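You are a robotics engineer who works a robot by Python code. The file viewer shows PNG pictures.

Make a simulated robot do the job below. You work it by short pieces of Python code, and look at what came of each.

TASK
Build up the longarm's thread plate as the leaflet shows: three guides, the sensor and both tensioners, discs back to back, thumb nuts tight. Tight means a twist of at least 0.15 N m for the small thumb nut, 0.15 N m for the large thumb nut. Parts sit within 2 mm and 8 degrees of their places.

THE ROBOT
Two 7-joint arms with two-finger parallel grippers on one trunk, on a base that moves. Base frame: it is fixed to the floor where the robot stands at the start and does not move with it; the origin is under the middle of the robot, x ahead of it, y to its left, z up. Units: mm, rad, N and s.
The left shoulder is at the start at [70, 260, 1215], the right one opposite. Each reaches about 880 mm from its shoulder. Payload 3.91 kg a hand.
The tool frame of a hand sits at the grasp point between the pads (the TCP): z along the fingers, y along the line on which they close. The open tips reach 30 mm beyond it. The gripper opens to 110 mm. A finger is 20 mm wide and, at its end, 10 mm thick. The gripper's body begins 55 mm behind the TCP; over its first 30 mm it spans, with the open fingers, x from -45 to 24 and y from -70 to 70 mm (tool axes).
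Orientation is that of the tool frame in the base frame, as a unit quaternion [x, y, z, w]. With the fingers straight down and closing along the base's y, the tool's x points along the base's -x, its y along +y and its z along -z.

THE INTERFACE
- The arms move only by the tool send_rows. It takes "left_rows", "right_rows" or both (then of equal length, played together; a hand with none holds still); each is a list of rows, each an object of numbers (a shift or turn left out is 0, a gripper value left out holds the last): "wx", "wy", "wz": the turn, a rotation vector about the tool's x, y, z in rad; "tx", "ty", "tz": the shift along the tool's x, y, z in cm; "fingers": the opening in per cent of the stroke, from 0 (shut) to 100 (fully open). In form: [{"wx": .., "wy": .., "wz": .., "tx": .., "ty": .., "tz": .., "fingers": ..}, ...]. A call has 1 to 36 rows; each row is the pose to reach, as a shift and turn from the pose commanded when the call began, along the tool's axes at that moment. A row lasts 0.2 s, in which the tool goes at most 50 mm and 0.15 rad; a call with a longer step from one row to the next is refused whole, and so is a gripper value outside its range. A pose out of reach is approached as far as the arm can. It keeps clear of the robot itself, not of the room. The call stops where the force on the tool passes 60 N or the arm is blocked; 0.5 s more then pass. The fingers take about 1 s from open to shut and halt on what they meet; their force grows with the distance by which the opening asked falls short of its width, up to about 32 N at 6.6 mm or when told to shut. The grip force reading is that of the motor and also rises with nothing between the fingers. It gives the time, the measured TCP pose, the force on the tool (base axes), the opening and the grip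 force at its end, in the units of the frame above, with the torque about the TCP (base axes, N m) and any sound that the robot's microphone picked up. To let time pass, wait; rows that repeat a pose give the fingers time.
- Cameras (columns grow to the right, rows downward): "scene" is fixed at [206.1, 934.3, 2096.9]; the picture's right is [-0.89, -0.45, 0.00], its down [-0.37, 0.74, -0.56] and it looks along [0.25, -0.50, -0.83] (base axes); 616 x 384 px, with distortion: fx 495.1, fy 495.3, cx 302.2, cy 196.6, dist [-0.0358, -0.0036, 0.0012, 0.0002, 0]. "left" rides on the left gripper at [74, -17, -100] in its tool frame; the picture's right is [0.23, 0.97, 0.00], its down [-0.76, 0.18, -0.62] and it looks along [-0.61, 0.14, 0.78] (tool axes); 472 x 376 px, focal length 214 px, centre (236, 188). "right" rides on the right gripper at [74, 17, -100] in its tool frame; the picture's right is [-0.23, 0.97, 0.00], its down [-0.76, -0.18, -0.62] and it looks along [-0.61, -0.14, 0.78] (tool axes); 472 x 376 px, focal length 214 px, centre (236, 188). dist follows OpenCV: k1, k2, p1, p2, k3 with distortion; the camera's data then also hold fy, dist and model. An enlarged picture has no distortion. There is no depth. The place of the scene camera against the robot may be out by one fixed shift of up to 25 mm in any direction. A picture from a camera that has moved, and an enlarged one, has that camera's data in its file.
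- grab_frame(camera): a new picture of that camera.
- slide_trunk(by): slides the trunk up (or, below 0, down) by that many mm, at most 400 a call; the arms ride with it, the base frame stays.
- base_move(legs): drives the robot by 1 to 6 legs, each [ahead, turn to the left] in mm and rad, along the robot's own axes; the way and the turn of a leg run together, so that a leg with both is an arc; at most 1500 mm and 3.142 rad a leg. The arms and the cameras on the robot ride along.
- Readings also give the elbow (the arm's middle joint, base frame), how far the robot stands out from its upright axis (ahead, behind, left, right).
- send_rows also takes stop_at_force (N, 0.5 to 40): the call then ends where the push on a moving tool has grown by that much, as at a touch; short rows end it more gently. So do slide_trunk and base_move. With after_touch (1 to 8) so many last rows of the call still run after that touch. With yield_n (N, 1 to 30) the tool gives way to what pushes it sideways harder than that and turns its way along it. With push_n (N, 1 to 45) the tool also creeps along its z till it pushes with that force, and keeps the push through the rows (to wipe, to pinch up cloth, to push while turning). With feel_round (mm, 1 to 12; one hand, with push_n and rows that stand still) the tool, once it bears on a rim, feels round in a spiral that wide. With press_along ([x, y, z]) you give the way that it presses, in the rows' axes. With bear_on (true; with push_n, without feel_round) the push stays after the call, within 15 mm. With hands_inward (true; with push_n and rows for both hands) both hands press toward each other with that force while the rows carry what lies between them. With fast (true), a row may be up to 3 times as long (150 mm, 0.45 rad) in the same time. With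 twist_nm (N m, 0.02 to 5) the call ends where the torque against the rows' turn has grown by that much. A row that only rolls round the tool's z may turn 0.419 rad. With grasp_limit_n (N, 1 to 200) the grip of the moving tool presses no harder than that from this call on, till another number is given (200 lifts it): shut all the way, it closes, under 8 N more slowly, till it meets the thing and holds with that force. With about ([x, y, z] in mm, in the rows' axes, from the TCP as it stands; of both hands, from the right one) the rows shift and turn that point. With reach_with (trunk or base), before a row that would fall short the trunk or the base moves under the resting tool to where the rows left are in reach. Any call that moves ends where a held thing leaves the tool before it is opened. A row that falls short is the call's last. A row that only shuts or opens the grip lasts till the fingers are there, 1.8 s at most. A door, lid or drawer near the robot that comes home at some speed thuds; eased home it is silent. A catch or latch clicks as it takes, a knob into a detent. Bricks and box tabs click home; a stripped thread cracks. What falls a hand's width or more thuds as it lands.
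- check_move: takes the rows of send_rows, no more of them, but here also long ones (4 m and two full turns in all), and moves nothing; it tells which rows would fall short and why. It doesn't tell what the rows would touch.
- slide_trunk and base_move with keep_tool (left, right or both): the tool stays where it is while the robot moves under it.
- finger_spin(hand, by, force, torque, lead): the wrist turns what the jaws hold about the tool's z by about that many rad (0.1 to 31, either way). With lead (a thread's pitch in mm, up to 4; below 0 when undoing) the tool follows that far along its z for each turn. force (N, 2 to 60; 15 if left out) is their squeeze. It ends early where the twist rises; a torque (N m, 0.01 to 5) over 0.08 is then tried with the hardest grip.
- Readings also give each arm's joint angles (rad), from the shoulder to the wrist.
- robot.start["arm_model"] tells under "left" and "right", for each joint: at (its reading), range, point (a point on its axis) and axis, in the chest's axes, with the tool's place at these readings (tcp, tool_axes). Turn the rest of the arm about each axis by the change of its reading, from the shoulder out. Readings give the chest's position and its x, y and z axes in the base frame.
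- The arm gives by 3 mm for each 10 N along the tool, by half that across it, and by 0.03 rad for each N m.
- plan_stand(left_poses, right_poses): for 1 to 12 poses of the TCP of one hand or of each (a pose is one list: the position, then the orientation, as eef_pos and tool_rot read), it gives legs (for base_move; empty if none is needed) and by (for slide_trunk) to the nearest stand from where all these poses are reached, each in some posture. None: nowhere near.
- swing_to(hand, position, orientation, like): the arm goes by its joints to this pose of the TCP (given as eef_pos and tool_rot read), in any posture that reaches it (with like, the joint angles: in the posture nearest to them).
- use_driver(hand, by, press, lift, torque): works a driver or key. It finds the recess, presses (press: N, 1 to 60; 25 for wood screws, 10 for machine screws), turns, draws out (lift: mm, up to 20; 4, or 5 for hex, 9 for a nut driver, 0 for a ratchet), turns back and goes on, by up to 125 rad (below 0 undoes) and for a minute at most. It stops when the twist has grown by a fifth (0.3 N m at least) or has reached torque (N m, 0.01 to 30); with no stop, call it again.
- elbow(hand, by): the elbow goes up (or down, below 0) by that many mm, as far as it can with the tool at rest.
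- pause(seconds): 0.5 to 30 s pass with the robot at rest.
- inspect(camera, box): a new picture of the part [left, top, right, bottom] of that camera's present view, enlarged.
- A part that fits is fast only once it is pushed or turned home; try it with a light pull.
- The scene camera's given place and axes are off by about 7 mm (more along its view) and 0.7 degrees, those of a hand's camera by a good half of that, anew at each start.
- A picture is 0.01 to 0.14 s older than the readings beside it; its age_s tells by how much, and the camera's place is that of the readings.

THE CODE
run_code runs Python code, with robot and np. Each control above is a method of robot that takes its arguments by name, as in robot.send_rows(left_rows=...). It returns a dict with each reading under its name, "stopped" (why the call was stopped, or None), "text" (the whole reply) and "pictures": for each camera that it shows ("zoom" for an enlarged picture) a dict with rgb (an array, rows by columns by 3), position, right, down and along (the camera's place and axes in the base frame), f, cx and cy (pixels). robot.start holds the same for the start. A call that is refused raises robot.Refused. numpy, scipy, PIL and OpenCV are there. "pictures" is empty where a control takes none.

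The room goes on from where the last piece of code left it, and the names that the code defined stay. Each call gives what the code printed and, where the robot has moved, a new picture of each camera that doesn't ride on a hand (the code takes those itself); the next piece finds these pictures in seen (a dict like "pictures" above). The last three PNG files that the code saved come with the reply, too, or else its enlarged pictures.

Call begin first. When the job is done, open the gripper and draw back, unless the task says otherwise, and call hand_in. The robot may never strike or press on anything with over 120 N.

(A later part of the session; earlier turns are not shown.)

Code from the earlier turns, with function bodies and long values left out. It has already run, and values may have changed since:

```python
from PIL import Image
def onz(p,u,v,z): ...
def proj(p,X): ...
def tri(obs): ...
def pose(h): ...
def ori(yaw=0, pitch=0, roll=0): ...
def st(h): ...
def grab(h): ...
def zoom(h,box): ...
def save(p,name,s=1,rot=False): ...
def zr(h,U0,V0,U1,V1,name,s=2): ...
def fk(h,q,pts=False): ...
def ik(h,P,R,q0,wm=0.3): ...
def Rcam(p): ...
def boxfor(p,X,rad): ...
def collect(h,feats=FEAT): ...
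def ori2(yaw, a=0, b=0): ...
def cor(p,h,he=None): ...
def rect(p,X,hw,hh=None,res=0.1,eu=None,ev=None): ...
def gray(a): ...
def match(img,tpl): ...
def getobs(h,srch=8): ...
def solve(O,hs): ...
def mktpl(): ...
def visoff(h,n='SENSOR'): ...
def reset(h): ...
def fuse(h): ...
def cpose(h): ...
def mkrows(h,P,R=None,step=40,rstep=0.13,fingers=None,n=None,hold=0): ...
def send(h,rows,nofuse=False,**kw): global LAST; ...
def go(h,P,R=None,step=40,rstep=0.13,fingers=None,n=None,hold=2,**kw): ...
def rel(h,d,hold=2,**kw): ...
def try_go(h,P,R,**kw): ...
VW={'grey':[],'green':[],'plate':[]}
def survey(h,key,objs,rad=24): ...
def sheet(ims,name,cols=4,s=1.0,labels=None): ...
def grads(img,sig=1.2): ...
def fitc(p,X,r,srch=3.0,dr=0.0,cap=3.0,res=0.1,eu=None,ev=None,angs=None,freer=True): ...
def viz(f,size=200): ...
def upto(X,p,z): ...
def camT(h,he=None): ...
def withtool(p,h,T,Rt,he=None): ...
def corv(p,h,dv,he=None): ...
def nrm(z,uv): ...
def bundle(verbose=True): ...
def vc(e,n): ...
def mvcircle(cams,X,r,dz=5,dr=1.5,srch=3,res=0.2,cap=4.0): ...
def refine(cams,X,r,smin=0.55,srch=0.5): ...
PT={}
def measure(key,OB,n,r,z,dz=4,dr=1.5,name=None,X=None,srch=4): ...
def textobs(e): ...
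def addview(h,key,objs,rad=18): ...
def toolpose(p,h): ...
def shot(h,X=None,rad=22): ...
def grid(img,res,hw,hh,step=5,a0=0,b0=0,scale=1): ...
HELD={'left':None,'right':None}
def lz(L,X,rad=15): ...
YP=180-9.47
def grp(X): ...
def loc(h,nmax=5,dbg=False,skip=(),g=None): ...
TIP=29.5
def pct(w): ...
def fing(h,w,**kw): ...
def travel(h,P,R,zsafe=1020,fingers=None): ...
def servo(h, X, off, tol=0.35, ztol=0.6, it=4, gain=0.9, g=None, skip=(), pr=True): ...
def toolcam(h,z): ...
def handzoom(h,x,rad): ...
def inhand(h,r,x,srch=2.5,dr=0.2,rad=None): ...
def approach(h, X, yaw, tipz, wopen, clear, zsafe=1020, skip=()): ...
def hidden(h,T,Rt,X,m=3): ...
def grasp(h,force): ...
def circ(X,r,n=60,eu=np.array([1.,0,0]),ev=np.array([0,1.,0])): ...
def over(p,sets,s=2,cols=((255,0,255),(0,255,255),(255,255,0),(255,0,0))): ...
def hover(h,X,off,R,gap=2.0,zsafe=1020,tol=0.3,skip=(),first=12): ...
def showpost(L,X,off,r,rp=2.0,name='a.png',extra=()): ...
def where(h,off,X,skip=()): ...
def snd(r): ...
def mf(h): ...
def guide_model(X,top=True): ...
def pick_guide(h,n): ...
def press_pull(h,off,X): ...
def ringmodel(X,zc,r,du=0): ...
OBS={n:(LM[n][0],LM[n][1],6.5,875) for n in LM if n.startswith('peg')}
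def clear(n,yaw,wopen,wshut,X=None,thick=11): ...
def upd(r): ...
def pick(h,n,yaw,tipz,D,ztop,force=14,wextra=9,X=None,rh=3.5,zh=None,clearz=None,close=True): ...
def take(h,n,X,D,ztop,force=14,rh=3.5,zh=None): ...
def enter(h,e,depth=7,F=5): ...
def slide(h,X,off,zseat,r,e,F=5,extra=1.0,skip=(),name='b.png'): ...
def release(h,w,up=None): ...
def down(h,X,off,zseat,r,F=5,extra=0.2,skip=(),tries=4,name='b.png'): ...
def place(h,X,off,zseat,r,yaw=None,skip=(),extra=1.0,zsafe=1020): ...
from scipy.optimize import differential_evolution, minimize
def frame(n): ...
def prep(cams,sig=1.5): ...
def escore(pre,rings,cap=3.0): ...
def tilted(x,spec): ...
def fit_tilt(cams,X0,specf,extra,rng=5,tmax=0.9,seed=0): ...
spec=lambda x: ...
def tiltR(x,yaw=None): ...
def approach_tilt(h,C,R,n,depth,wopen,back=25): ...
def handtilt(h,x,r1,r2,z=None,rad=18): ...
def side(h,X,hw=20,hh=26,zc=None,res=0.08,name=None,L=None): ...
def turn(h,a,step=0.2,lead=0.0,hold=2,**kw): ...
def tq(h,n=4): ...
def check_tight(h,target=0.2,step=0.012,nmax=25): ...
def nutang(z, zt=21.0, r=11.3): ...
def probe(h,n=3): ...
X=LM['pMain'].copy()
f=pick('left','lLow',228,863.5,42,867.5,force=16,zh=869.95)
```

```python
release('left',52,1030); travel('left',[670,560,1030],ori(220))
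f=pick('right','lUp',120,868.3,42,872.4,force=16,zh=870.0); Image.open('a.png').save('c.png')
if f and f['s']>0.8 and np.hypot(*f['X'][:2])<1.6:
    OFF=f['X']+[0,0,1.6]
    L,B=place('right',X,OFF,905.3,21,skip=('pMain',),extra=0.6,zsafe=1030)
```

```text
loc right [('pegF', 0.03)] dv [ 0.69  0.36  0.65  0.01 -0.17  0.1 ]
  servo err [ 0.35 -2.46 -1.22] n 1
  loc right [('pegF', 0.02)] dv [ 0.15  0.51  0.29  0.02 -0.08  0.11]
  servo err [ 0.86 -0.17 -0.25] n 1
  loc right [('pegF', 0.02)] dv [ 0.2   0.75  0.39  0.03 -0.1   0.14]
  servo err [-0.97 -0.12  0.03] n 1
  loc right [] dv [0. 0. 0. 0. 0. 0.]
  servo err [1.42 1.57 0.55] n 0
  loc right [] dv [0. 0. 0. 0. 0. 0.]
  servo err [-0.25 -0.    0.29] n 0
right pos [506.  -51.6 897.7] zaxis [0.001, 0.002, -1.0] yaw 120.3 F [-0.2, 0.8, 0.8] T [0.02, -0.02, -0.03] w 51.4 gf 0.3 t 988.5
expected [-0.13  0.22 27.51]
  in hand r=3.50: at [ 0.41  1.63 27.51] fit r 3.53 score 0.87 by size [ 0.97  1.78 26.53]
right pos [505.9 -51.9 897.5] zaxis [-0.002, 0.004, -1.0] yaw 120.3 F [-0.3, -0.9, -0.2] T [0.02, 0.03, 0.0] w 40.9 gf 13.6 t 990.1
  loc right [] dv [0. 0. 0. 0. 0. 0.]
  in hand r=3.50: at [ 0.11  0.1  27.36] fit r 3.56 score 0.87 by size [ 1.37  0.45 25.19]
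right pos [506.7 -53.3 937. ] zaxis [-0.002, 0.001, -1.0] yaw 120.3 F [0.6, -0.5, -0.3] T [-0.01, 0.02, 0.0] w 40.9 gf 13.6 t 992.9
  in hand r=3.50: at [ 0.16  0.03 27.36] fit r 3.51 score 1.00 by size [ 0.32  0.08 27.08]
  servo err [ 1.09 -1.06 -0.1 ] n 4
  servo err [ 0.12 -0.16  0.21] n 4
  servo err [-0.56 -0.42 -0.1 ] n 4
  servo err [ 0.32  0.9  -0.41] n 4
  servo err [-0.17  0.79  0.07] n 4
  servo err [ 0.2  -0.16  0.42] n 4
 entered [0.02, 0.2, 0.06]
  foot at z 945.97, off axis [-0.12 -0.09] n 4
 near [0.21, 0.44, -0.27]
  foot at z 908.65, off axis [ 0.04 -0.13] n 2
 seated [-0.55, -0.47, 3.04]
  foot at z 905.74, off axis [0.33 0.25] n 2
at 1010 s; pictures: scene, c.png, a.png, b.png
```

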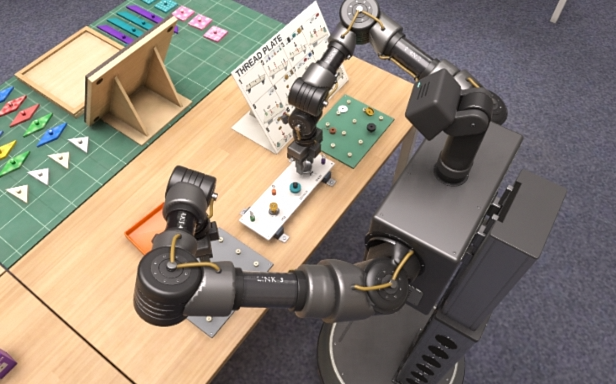

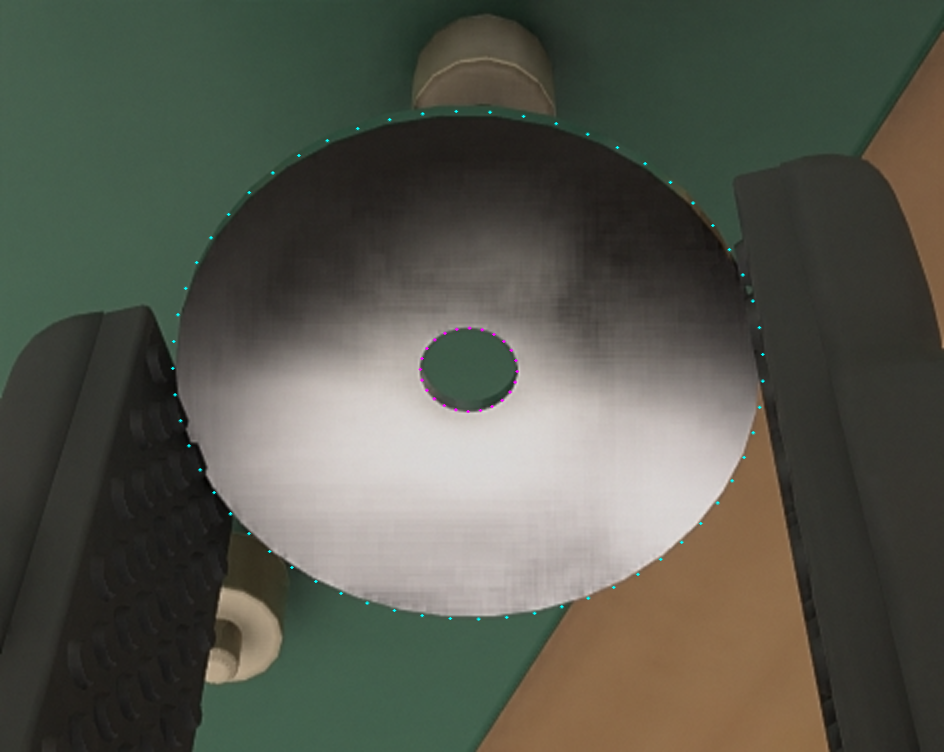

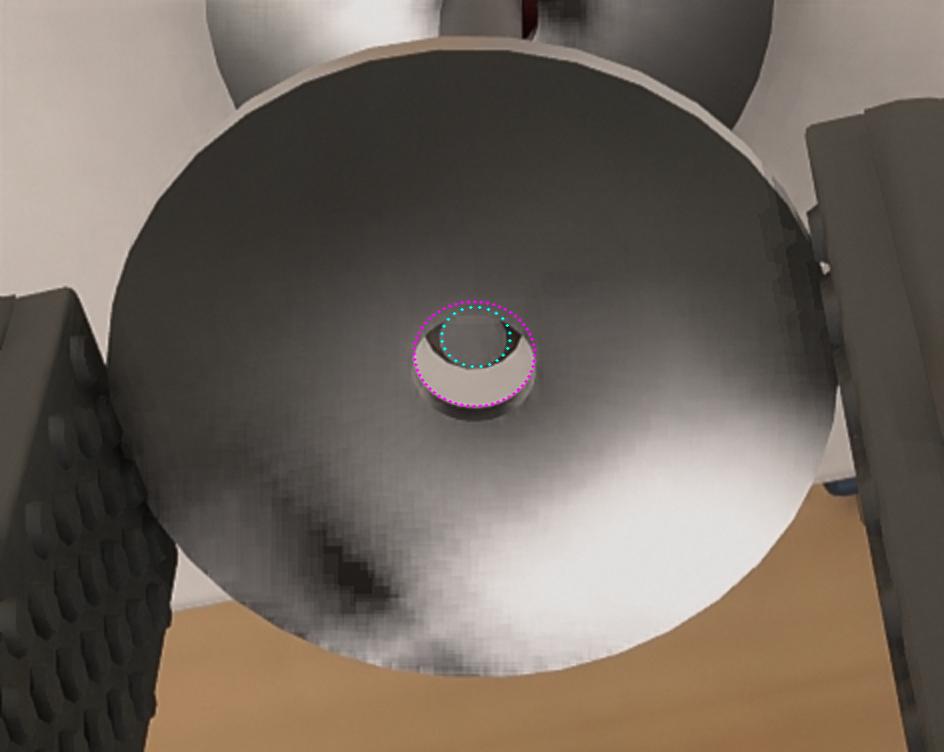

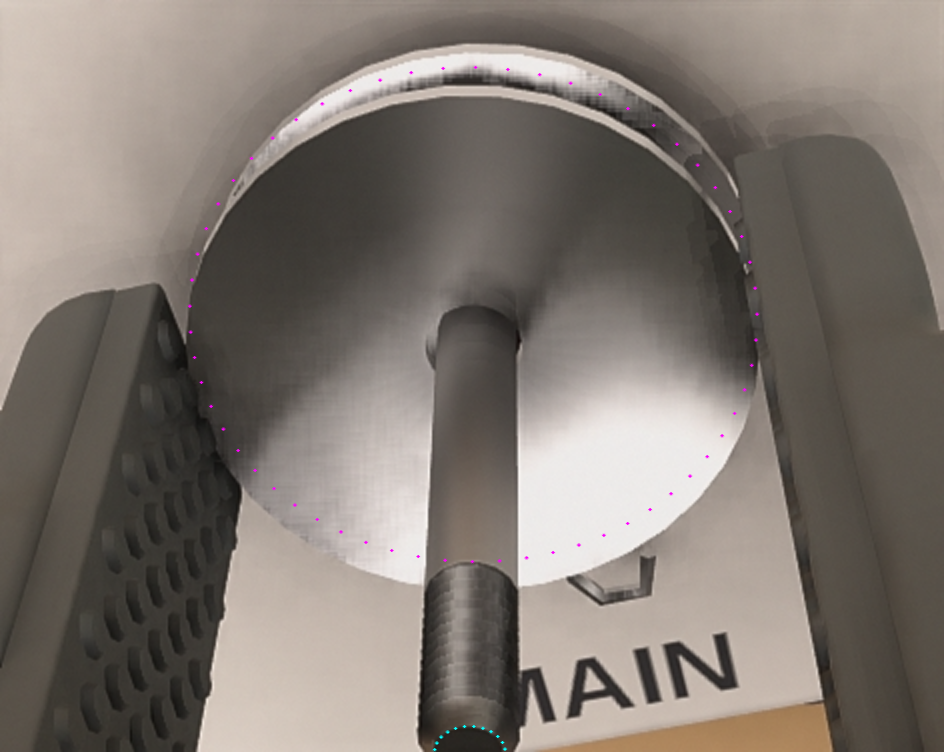

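```python
release('right',52,1030); travel('right',[540,-150,1030],ori(YP))
f=pick('left','felt2',240,868.3,19,871.85,force=12); Image.open('a.png').save('c.png')
if f and f['s']>0.8 and np.hypot(*f['X'][:2])<1.6:
    OFF=f['X']+[0,0,3.5]
    L,B=place('left',X,OFF,910.0+TIP-OFF[2],9.5,skip=('pMain',),extra=0.0,zsafe=1030)
```

```text
servo err [-0.3  -0.5  -0.58] n 4
  servo err [ 0.21  0.08 -0.27] n 4
left pos [677.3 588.5 898.2] zaxis [0.0, 0.0, -1.0] yaw -120.3 F [-0.7, -0.5, 0.7] T [0.03, 0.0, -0.01] w 27.7 gf 0.1 t 1020.0
expected [ 0.17  0.14 26.22]
  in hand r=3.50: at [ 0.29  0.11 26.22] fit r 3.51 score 0.96 by size [ 0.56  0.04 25.76]
left pos [677.2 588.5 897.9] zaxis [-0.001, -0.003, -1.0] yaw -119.9 F [0.4, 0.1, 0.8] T [0.01, 0.01, 0.01] w 17.3 gf 9.1 t 1022.2
  in hand r=3.50: at [ 0.08  0.18 26.06] fit r 3.53 score 0.94 by size [ 0.74  0.   24.95]
left pos [677.2 588.7 935.5] zaxis [0.0, 0.0, -1.0] yaw -119.8 F [-0.3, 0.6, 0.1] T [0.03, -0.05, 0.0] w 17.3 gf 9.8 t 1025.7
  in hand r=3.50: at [ 0.02  0.2  26.06] fit r 3.59 score 0.99 by size [ 1.85 -0.28 23.01]
  servo err [ 0.6  -1.58  0.98] n 4
  servo err [ 0.56 -0.17  0.  ] n 4
  servo err [-0.34  0.53  0.08] n 3
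  servo err [-0.32  0.04  0.11] n 3
 entered [-0.12, 0.38, 0.07]
  foot at z 946.58, off axis [-0.08 -0.85] n 2
 near [-0.09, -0.16, 0.03]
  loc left [('s3', 0.02)] dv [-0.72  0.49 -0.06  0.05  0.06 -0.05]
  foot at z 911.71, off axis [-0.21  0.43] n 1
 seated [-0.11, -0.15, 0.13]
  loc left [('s3', 0.01)] dv [ 0.34  0.06 -0.13  0.03 -0.02  0.05]
  foot at z 911.10, off axis [0.09 0.23] n 1
at 1046 s; pictures: scene, c.png, a.png, b.png
```

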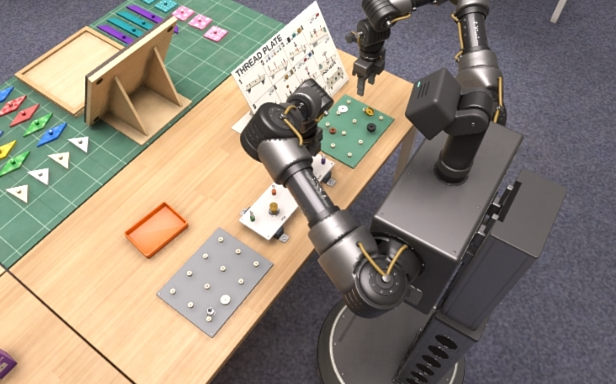

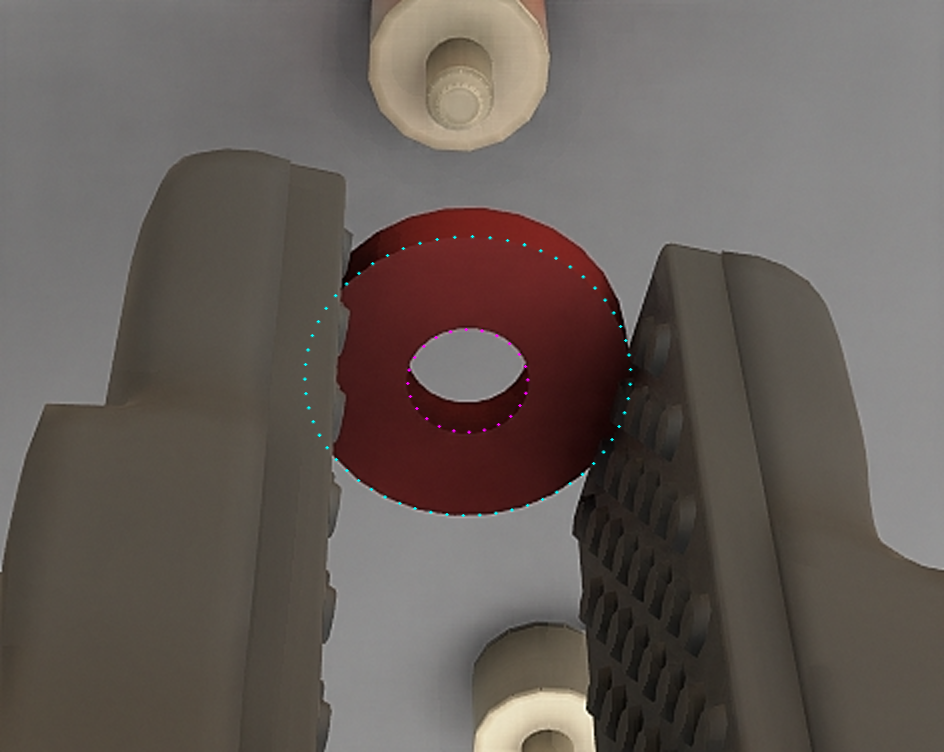

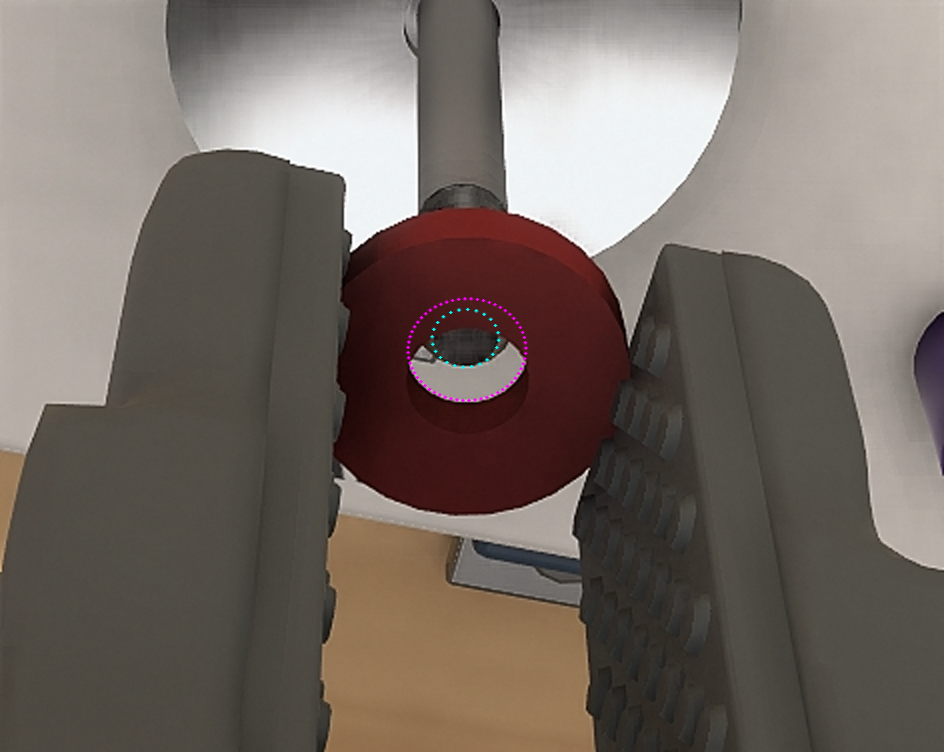

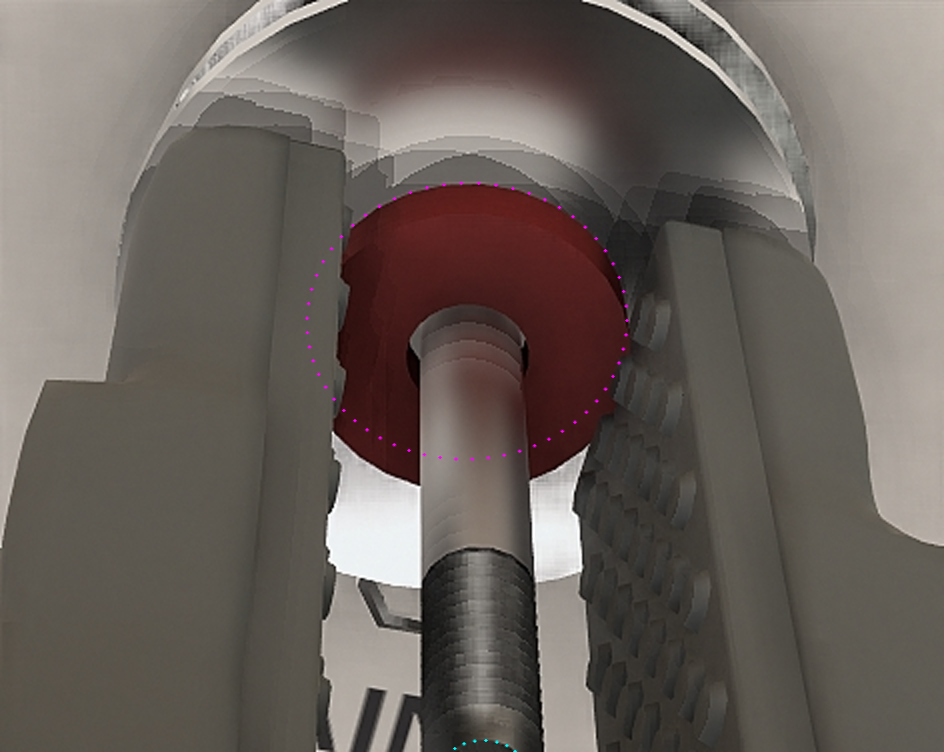

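```python
rel('left',[0,0,-1.0],n=2,nofuse=True,stop_at_force=3); release('left',28,1030)
L=loc('left'); z=lz(L,[X[0],X[1],912],26); Image.fromarray(over(z,[circ([X[0],X[1],910.5],9.5),circ([X[0],X[1],909.4],21)])).save('b.png')
travel('left',[650,600,1030],ori(200))
Cc=np.array([529,-185,868.]); cams=[]
for P,R in [([530,-175,950],ori2(175)),([535,-175,950],ori2(110)),([535,-175,950],ori2(240)),([540,-175,950],ori2(45)),([545,-185,960],ori2(45,-25))]:
    if try_go('right',P,R,fingers=100): L=loc('right'); cams.append(lz(L,Cc,22))
sheet(cams,'a.png',3,1.1)
```

```text
SKIP [540, -175, 950] right hand would fall short: row 11, 12, 13, 14, 15, 16, 17, 18, 19, 20, 21, 22, 23 (row 11: joint 3, 7 at its end (1 is at the shoulder); short by 2.0 mm and 0.14 rad; another posture of the arm reac
SKIP [545, -185, 960] right hand would fall short: row 11, 12, 13, 14, 15, 16, 17, 18, 19, 20, 21, 22, 23 (row 11: joint 3, 7 at its end (1 is at the shoulder); short by 1.0 mm and 0.157 rad; another posture of the arm rea
at 1060 s; pictures: scene, b.png, a.png
```

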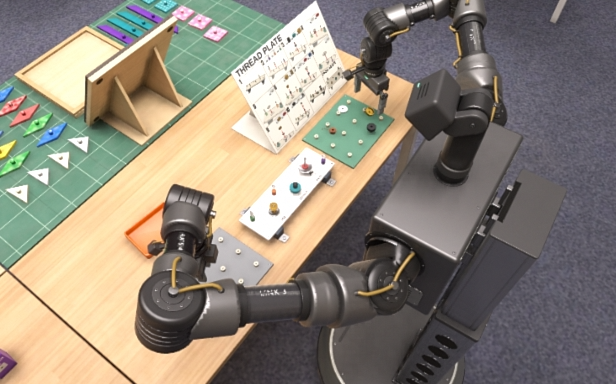

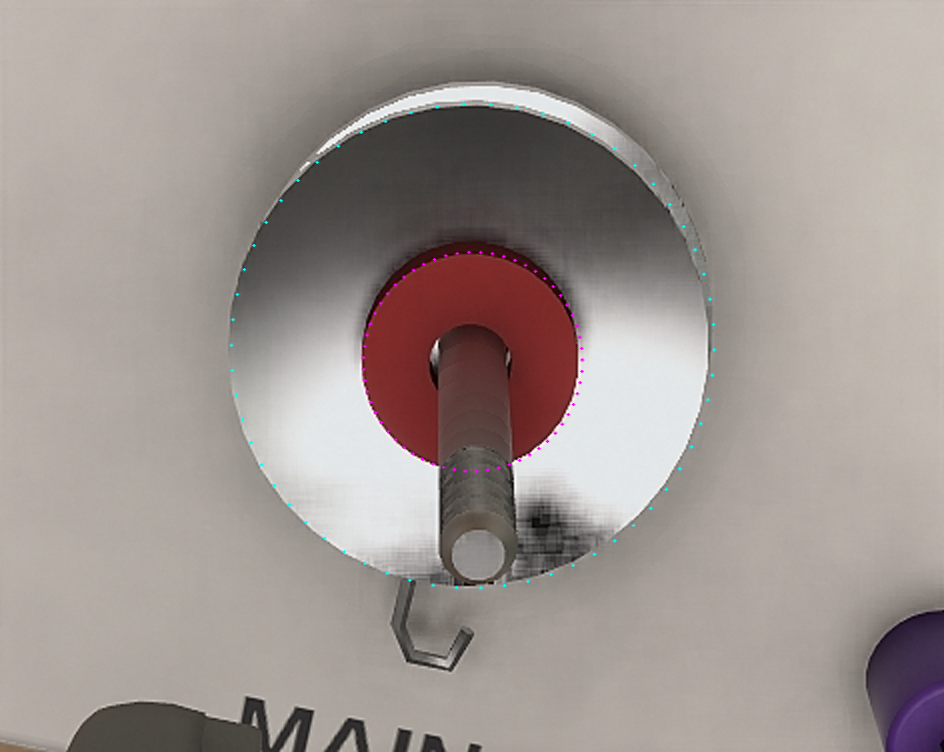

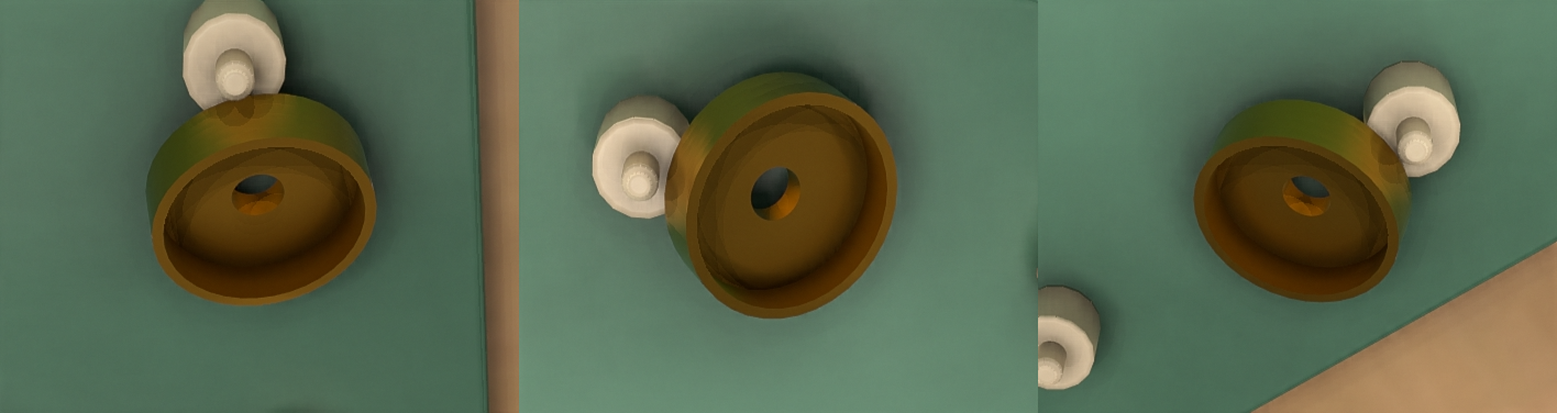

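```python
cams2=cams+[vc(VW['green'][6],'cup')]
spec=lambda x:[(x[5],0),(x[5]-x[6],0),(3.5,-x[7])]
xc=fit_tilt(cams2,[526,-185,871],spec,[(14,16),(1,2),(4,8)],rng=4)
sheet([over(c,tilted(xc,spec(xc)+[(xc[5],-9)]),1.4) for c in cams2],'a.png',2,1)
```

```text
[ 527.53 -185.42  871.36   -0.41    0.     14.87    1.48    5.99] score 0.7677665097130397 tilt 22.1 deg toward 179.4
at 1060 s; pictures: a.png
```

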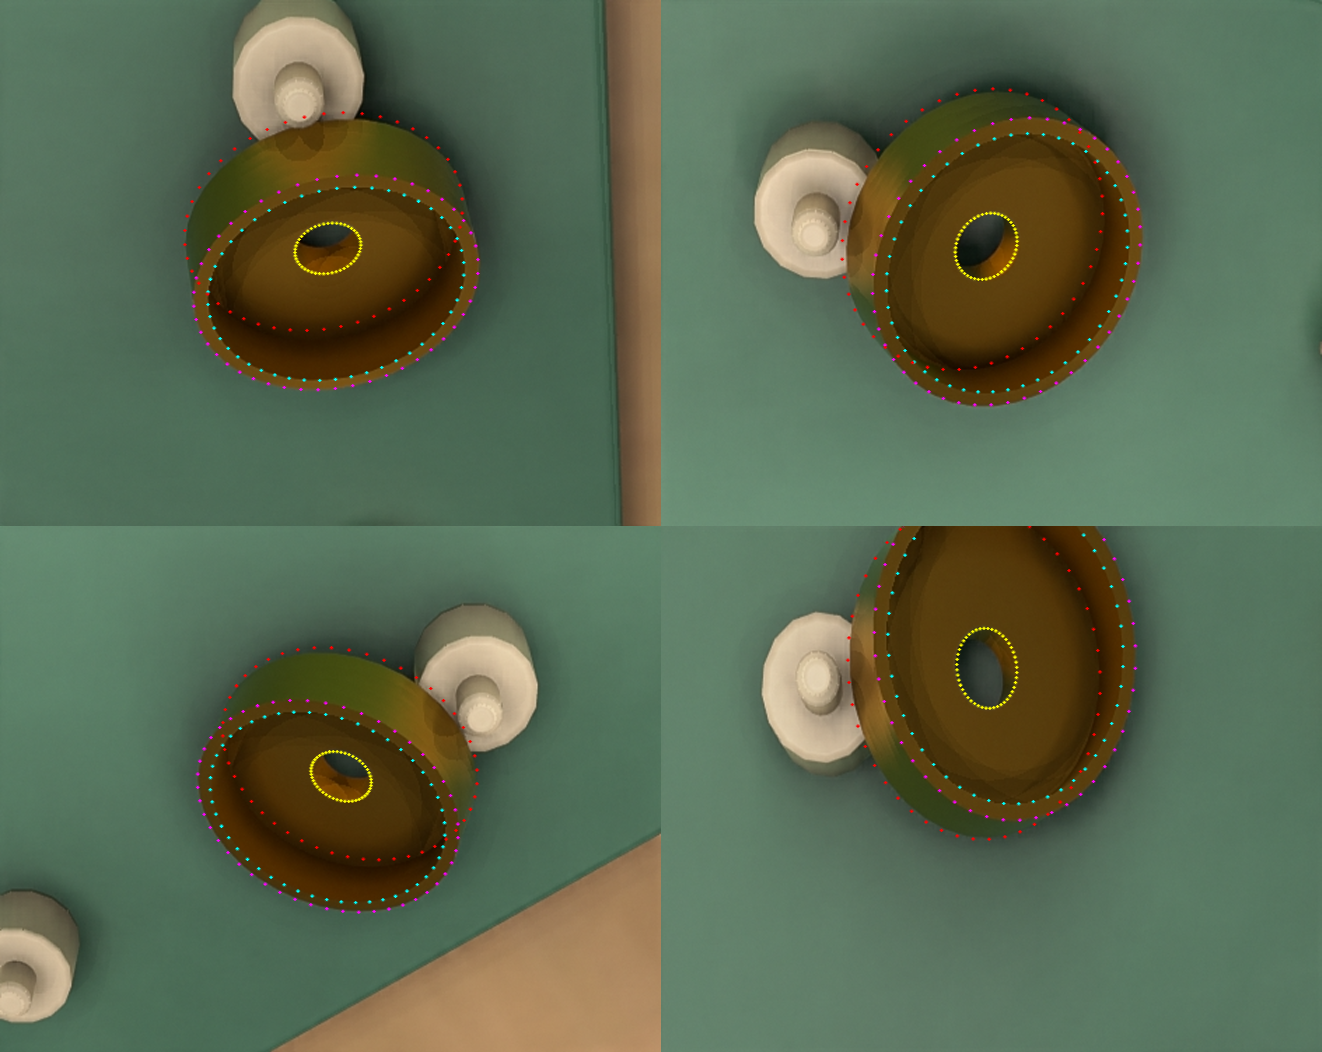

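```python
Rc_,nc=tiltR(xc); C=np.array(xc[:3])
go('right',[530,-175,1000],ori(180))
L=approach_tilt('right',C,Rc_,nc,6.3,39,back=22)
x=L['R'].T@(C-L['T']); print('expected',x)
def cupmodel(x): return [circ(x,14.9),circ(x,13.4),circ(x+[0,0,6],3.5,24),circ(x+[0,0,8],14.9)]
z=handzoom('right',x,21); Image.fromarray(over(z,cupmodel(x))).save('a.png')
```

```text
servo err [ 0.46 -0.57 -0.92] n 3
  servo err [ 0.32 -0.55  0.44] n 4
  servo err [-0.73 -1.03 -0.6 ] n 5
  servo err [-0.29  0.9   1.14] n 4
  servo err [ 0.15  0.03 -0.15] n 3
right pos [ 517.7 -187.9  892.6] zaxis [0.373, -0.004, -0.928] yaw 179.4 F [-0.1, 1.2, -0.6] T [0.01, -0.03, -0.01] w 39.3 gf 0.1 t 1070.3
expected [ 0.07 -0.03 23.4 ]
at 1070 s; pictures: scene, a.png
```

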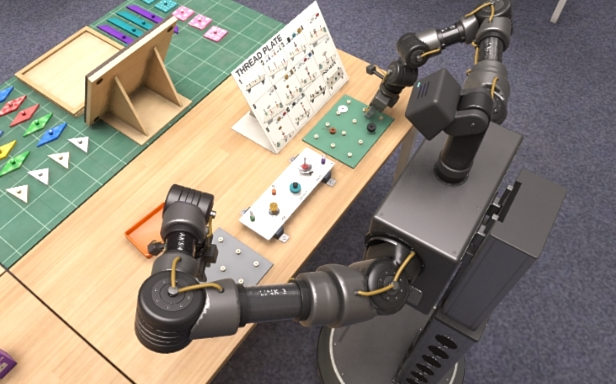

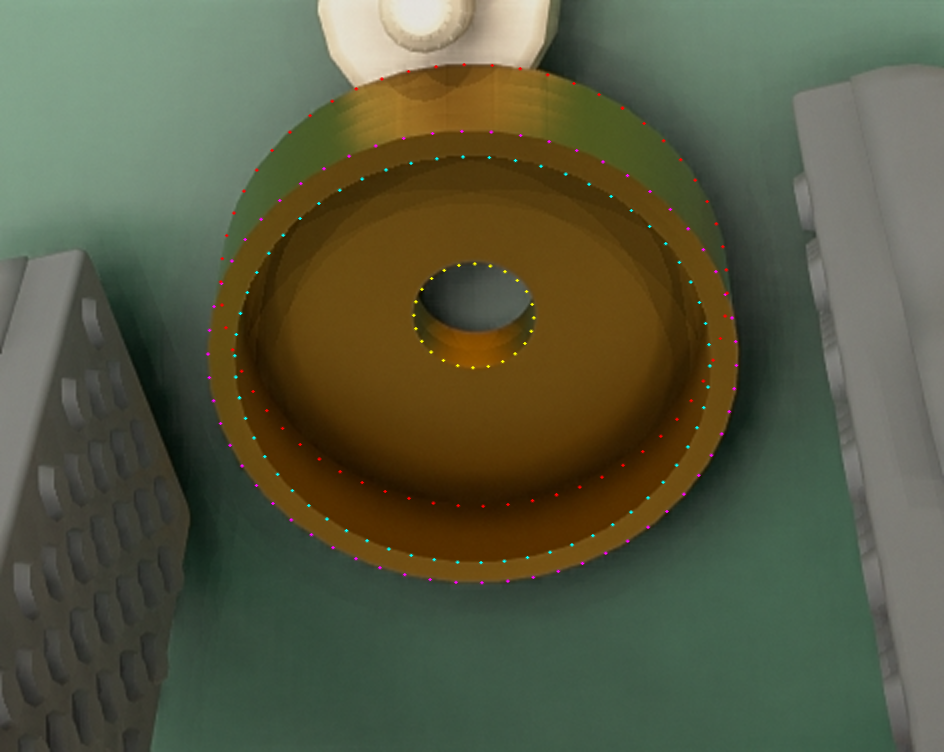

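```python
grasp('right',16); OBS.pop('cup'); L=loc('right'); x=L['R'].T@(C-L['T']); print('expected',x)
r=rel('right',nc*15,step=3,stop_at_force=6); rel('right',nc*30,step=12); HELD['right']=(10,40); st('right')
p,R=cpose('right'); go('right',[530,-160,1000],ori(171))
f=inhand('right',3.5,x+[0,0,6],dr=0,rad=21); xx=f['X']-[0,0,6]
Image.fromarray(over(f['z'],cupmodel(xx))).save('c.png')
travel('left',[635,300,1015],ori2(262,-45),zsafe=1050)
travel('right',[X[0],X[1],1000],ori(YP),zsafe=1030)
side('left',X,zc=950,hw=28,hh=36,name='b.png');
```

```text
right pos [ 517.8 -188.   892.4] zaxis [0.373, -0.004, -0.928] yaw 179.4 F [-0.7, -0.2, 0.8] T [0.01, 0.02, -0.01] w 30.0 gf 14.1 t 1071.9
expected [-0.02 -0.18 23.2 ]
right pos [ 500.5 -187.9  935.4] zaxis [0.373, -0.004, -0.928] yaw 179.4 F [-0.2, 0.5, -0.3] T [0.01, 0.0, -0.01] w 30.0 gf 13.6 t 1074.8
  in hand r=3.50: at [ 0.07 -0.12 29.2 ] fit r 3.61 score 0.82 by size [ 2.35  0.51 25.26]
at 1085 s; pictures: scene, c.png, b.png
```

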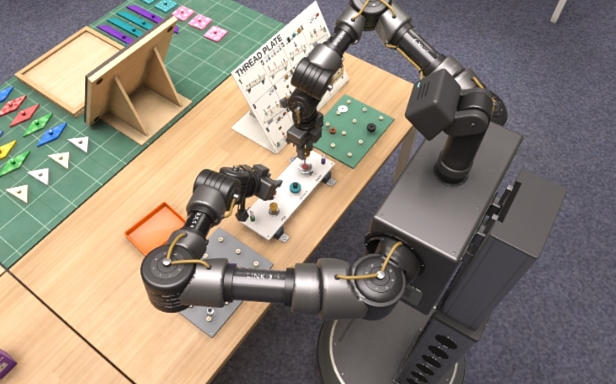

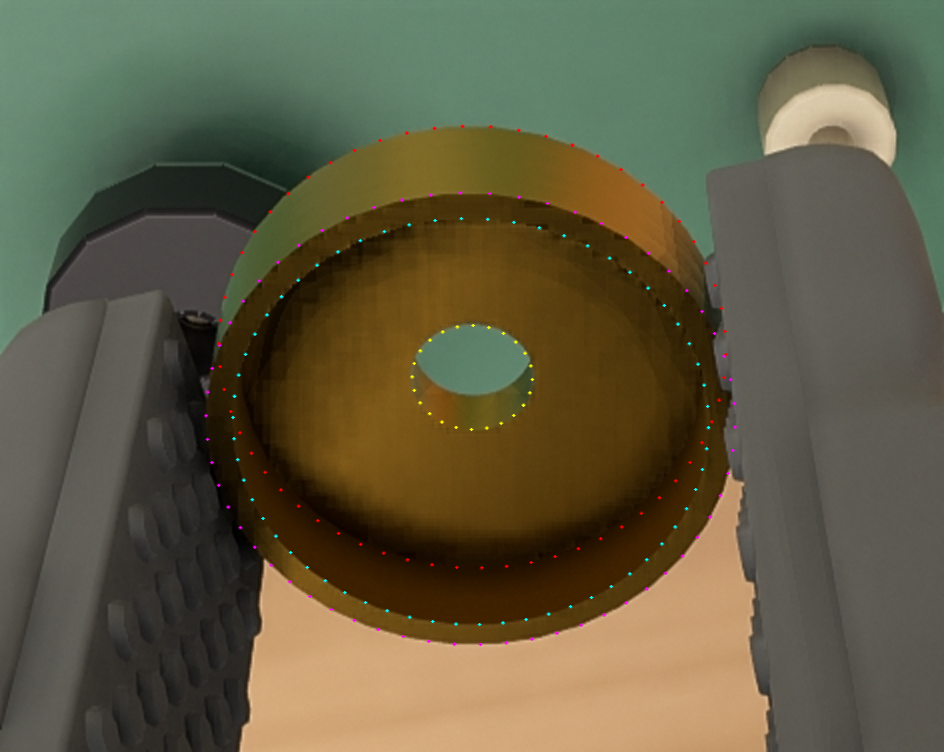

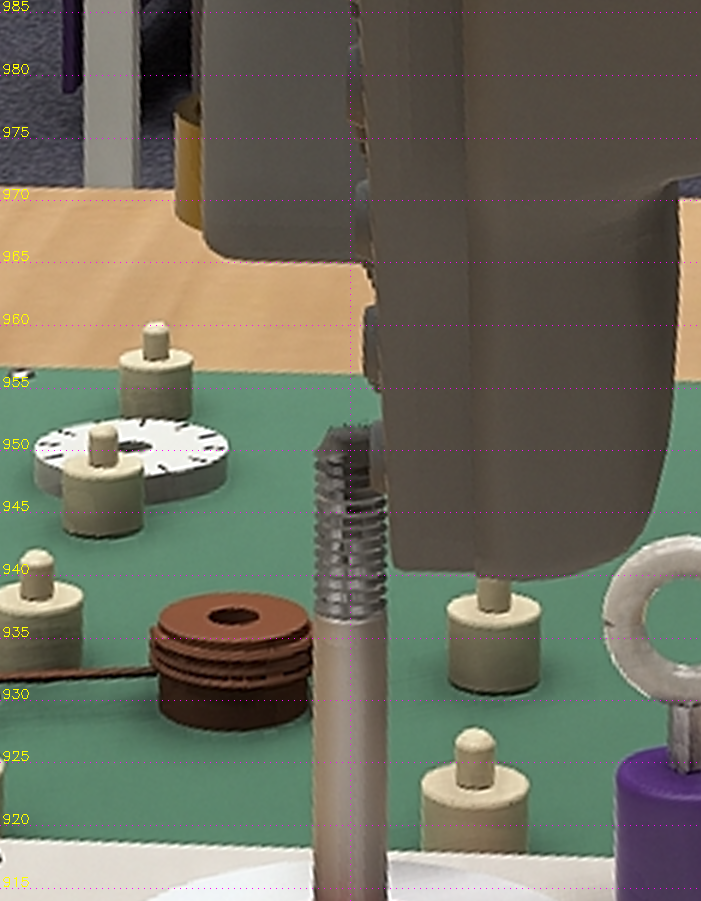

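```python
fing('left',110)
OFF=f['X']+[0,0,4.0]
L,B=place('right',X,OFF,910.5,15,skip=('pMain',),extra=0.8,zsafe=990)
side('left',X,zc=912,hw=28,hh=28,name='c.png');
```

```text
servo err [ 0.29 -1.54 -0.49] n 4
  servo err [ 0.4  -0.16 -0.31] n 4
  servo err [ 0.24 -0.25 -0.62] n 4
  servo err [ 0.71 -0.01 -0.8 ] n 4
  servo err [-0.09  0.1  -0.27] n 4
 entered [-0.33, 0.2, 0.25]
  foot at z 945.32, off axis [ 0.3  -0.59] n 4
STOPPED: stopped in row 7 (right hand): the force on the tool changed by as much as was asked; the commanded pose now lies on the row's line, as far along as the tool got
 near [-1.2, -0.6, 0.0]
  foot at z 936.84, off axis [ 0.38 -0.4 ] n 4
 near [-0.39, -0.41, -0.23]
  foot at z 913.96, off axis [0.25 0.75] n 2
 seated [-0.89, -0.26, 0.37]
  foot at z 909.67, off axis [0.4  0.57] n 2
at 1100 s; pictures: scene, a.png, b.png, c.png
```

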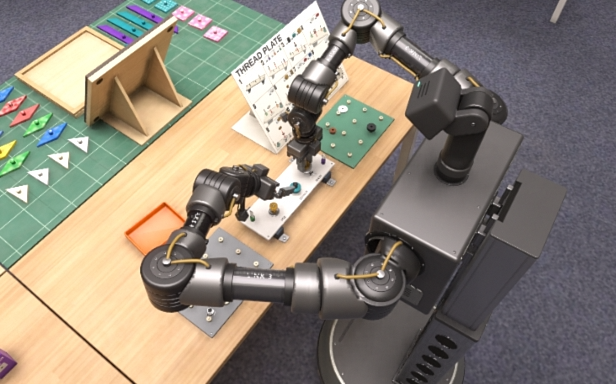

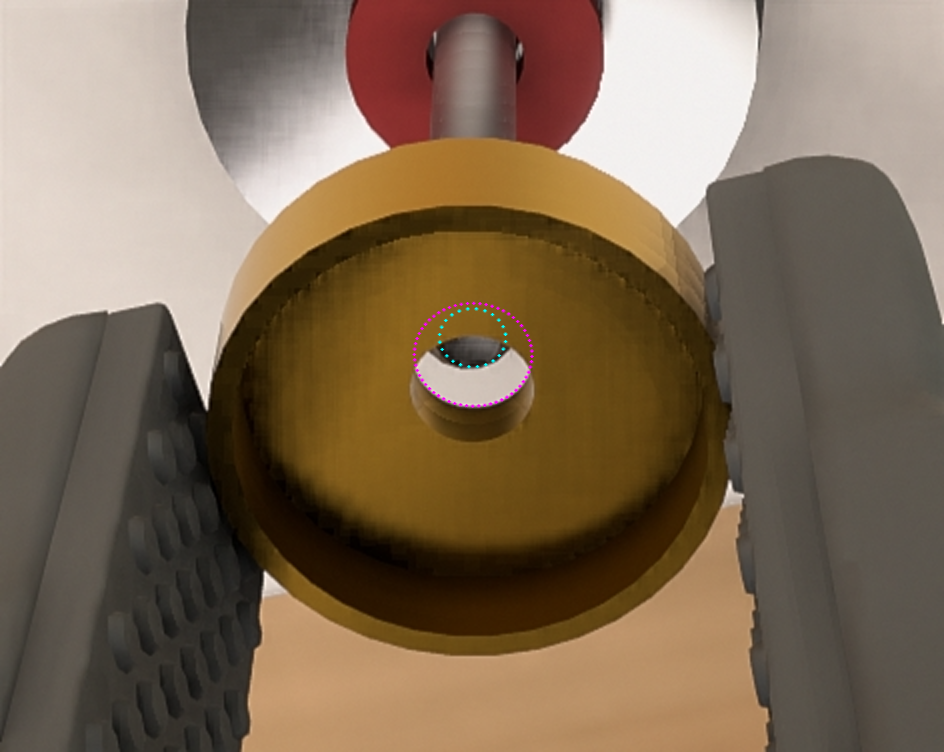

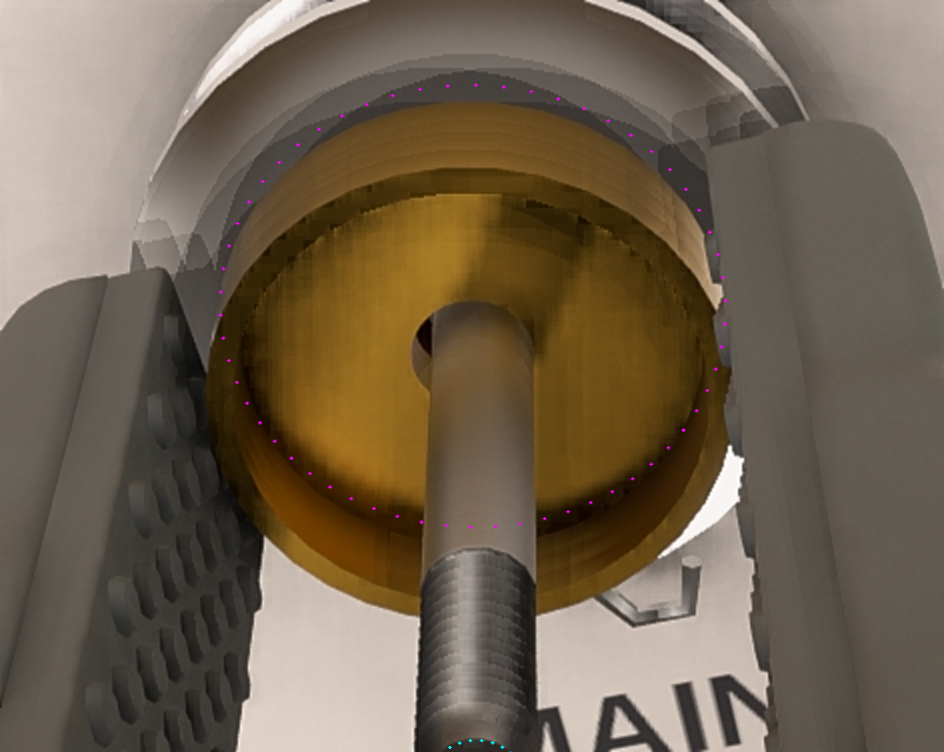

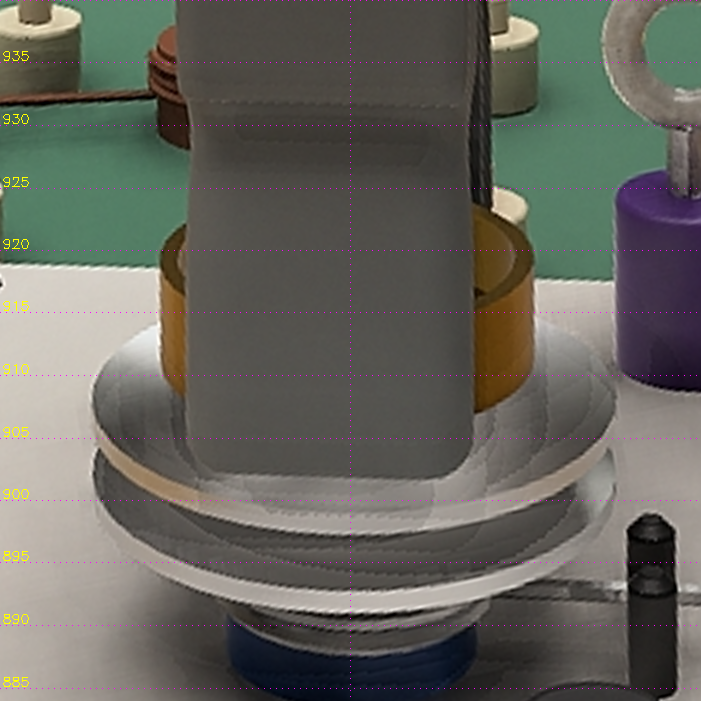

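```python
r=rel('right',[-0.3,-0.4,-1.8],n=4,hold=3,stop_at_force=3,nofuse=True); print(mf('right')); L,B=where('right',OFF,X,('pMain',))
release('right',40,1030); travel('right',[570,-130,1030],ori(YP))
side('left',X,zc=912,hw=28,hh=28,name='c.png');
go('left',[635,340,1050],ori2(262,-20)); travel('left',[632,643,1020],ori(200),zsafe=1050)
cams=[]
for P,R in [([625,630,960],ori2(200)),([630,635,955],ori2(115)),([630,640,955],ori2(115,25)),([630,635,960],ori2(200,0)),([635,615,950],ori2(265,-35))]:
    if try_go('left',P,R,fingers=100): L=loc('left'); cams.append(lz(L,[632.5,643.5,871],20))
sheet(cams,'a.png',3,1.1)
```

```text
STOPPED: stopped in row 3 (right hand): the force on the tool changed by as much as was asked; the commanded pose now lies on the row's line, as far along as the tool got
[0.2, 0.1, 0.0]
  foot at z 909.61, off axis [0.38 0.56] n 2
  loc left [('pegD', 0.02)] dv [ 0.01  0.59 -0.36  0.05  0.03  0.05]
at 1123 s; pictures: scene, c.png, a.png
```

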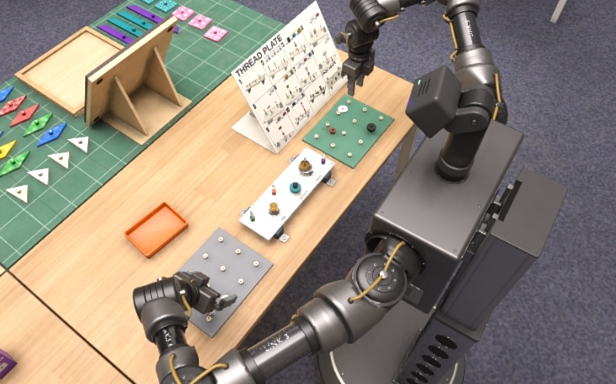

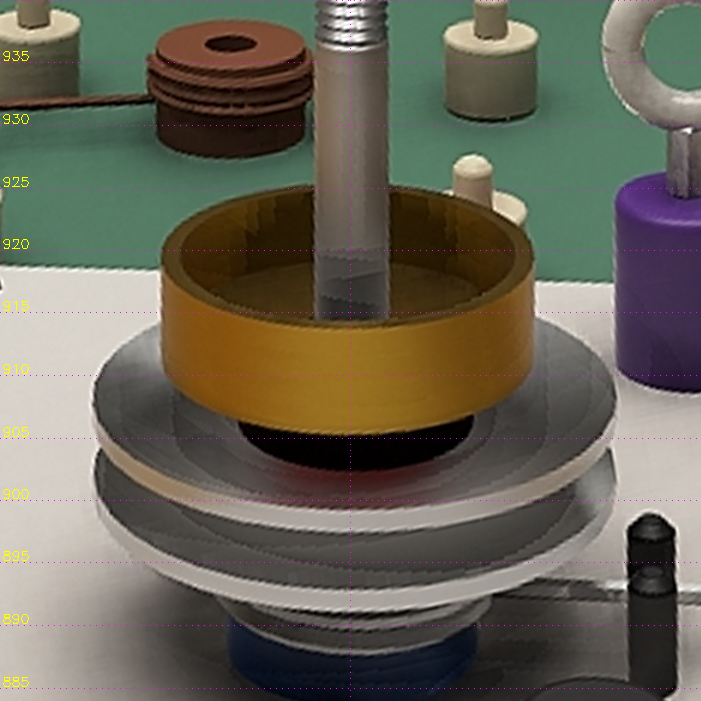

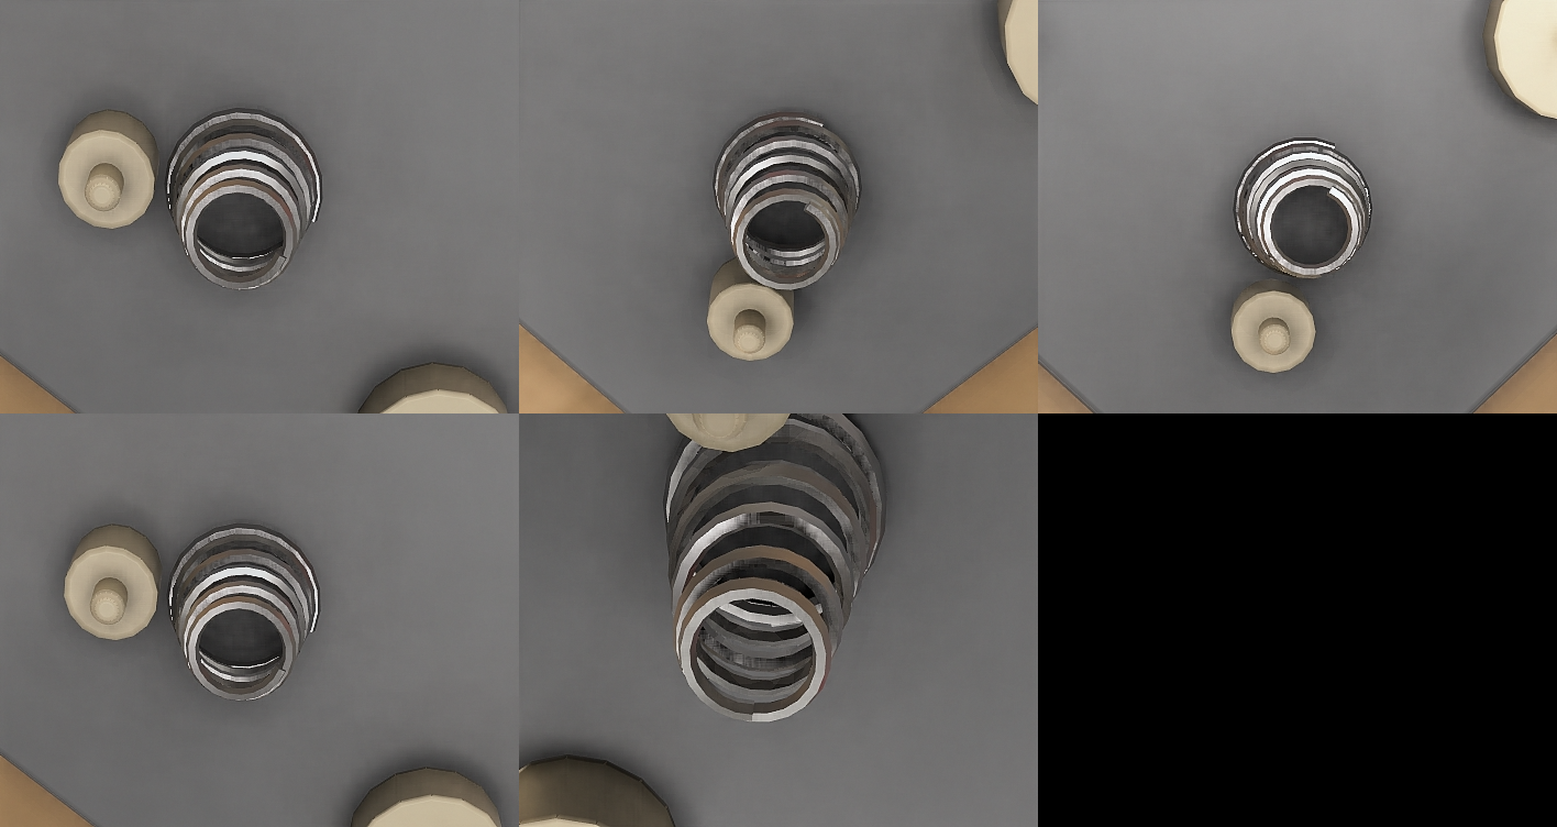

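```python
pre=prep(cams,1.5)
def cone_r(v): return [circ(v[:3],v[3],48),circ(v[:3],v[3]-1.5,48)]
s=differential_evolution(lambda v:-escore(pre,cone_r(v),4),[(629,636),(640,648),(878,886),(6.3,7.8)],popsize=15,maxiter=60,seed=0,polish=False); vc_=s.x; print(vc_,-s.fun)
sheet([over(c,cone_r(vc_)+[circ([vc_[0],vc_[1],859],11)],1.1) for c in cams],'b.png',3)
OBS['cone']=(vc_[0],vc_[1],11,883); PT['cone']=(vc_[:3].copy(),vc_[3])
print([(y,clear('cone',y,29,18)) for y in range(100,135,5)])
go('left',[632,640,1000],ori(200))
f=pick('left','cone',115,865.6,21,vc_[2],wextra=8,rh=vc_[3]-1.5,close=False,clearz=890)
```

```text
[630.36 644.78 878.01   7.46] 0.7677652790387481
[(100, (3.5, 'pegE')), (105, (4.6, 'pegE')), (110, (5.8, 'pegE')), (115, (4.8, 'pegE')), (120, (3.6, 'pegE')), (125, (2.5, 'pegE')), (130, (1.4, 'pegE'))]
  servo err [ 0.42 -1.28  0.13] n 2
  servo err [-0.21 -0.55  0.47] n 2
  loc left [('pegD', 0.01)] dv [ 0.    0.43  0.21  0.02 -0.02  0.04]
  servo err [-0.18  0.83 -0.55] n 1
  loc left [('pegD', 0.01)] dv [ 0.03  0.39  0.19  0.02 -0.02  0.04]
  servo err [-0.15  0.84 -0.25] n 1
  loc left [('pegD', 0.02)] dv [ 0.55  0.47  0.25  0.02 -0.05  0.04]
  servo err [-0.35  0.82  1.23] n 1
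left pos [630.9 643.5 893.5] zaxis [-0.002, 0.004, -1.0] yaw 115.0 F [1.1, 0.1, -0.6] T [0.01, 0.01, 0.03] w 29.0 gf 0.1 t 1135.1
expected [-0.95 -0.02 15.86]
  in hand r=5.96: at [ 1.33 -0.58 15.86] fit r 5.93 score 0.80 by size [ 0.92 -0.47 16.51]
at 1135 s; pictures: scene, b.png, a.png
```

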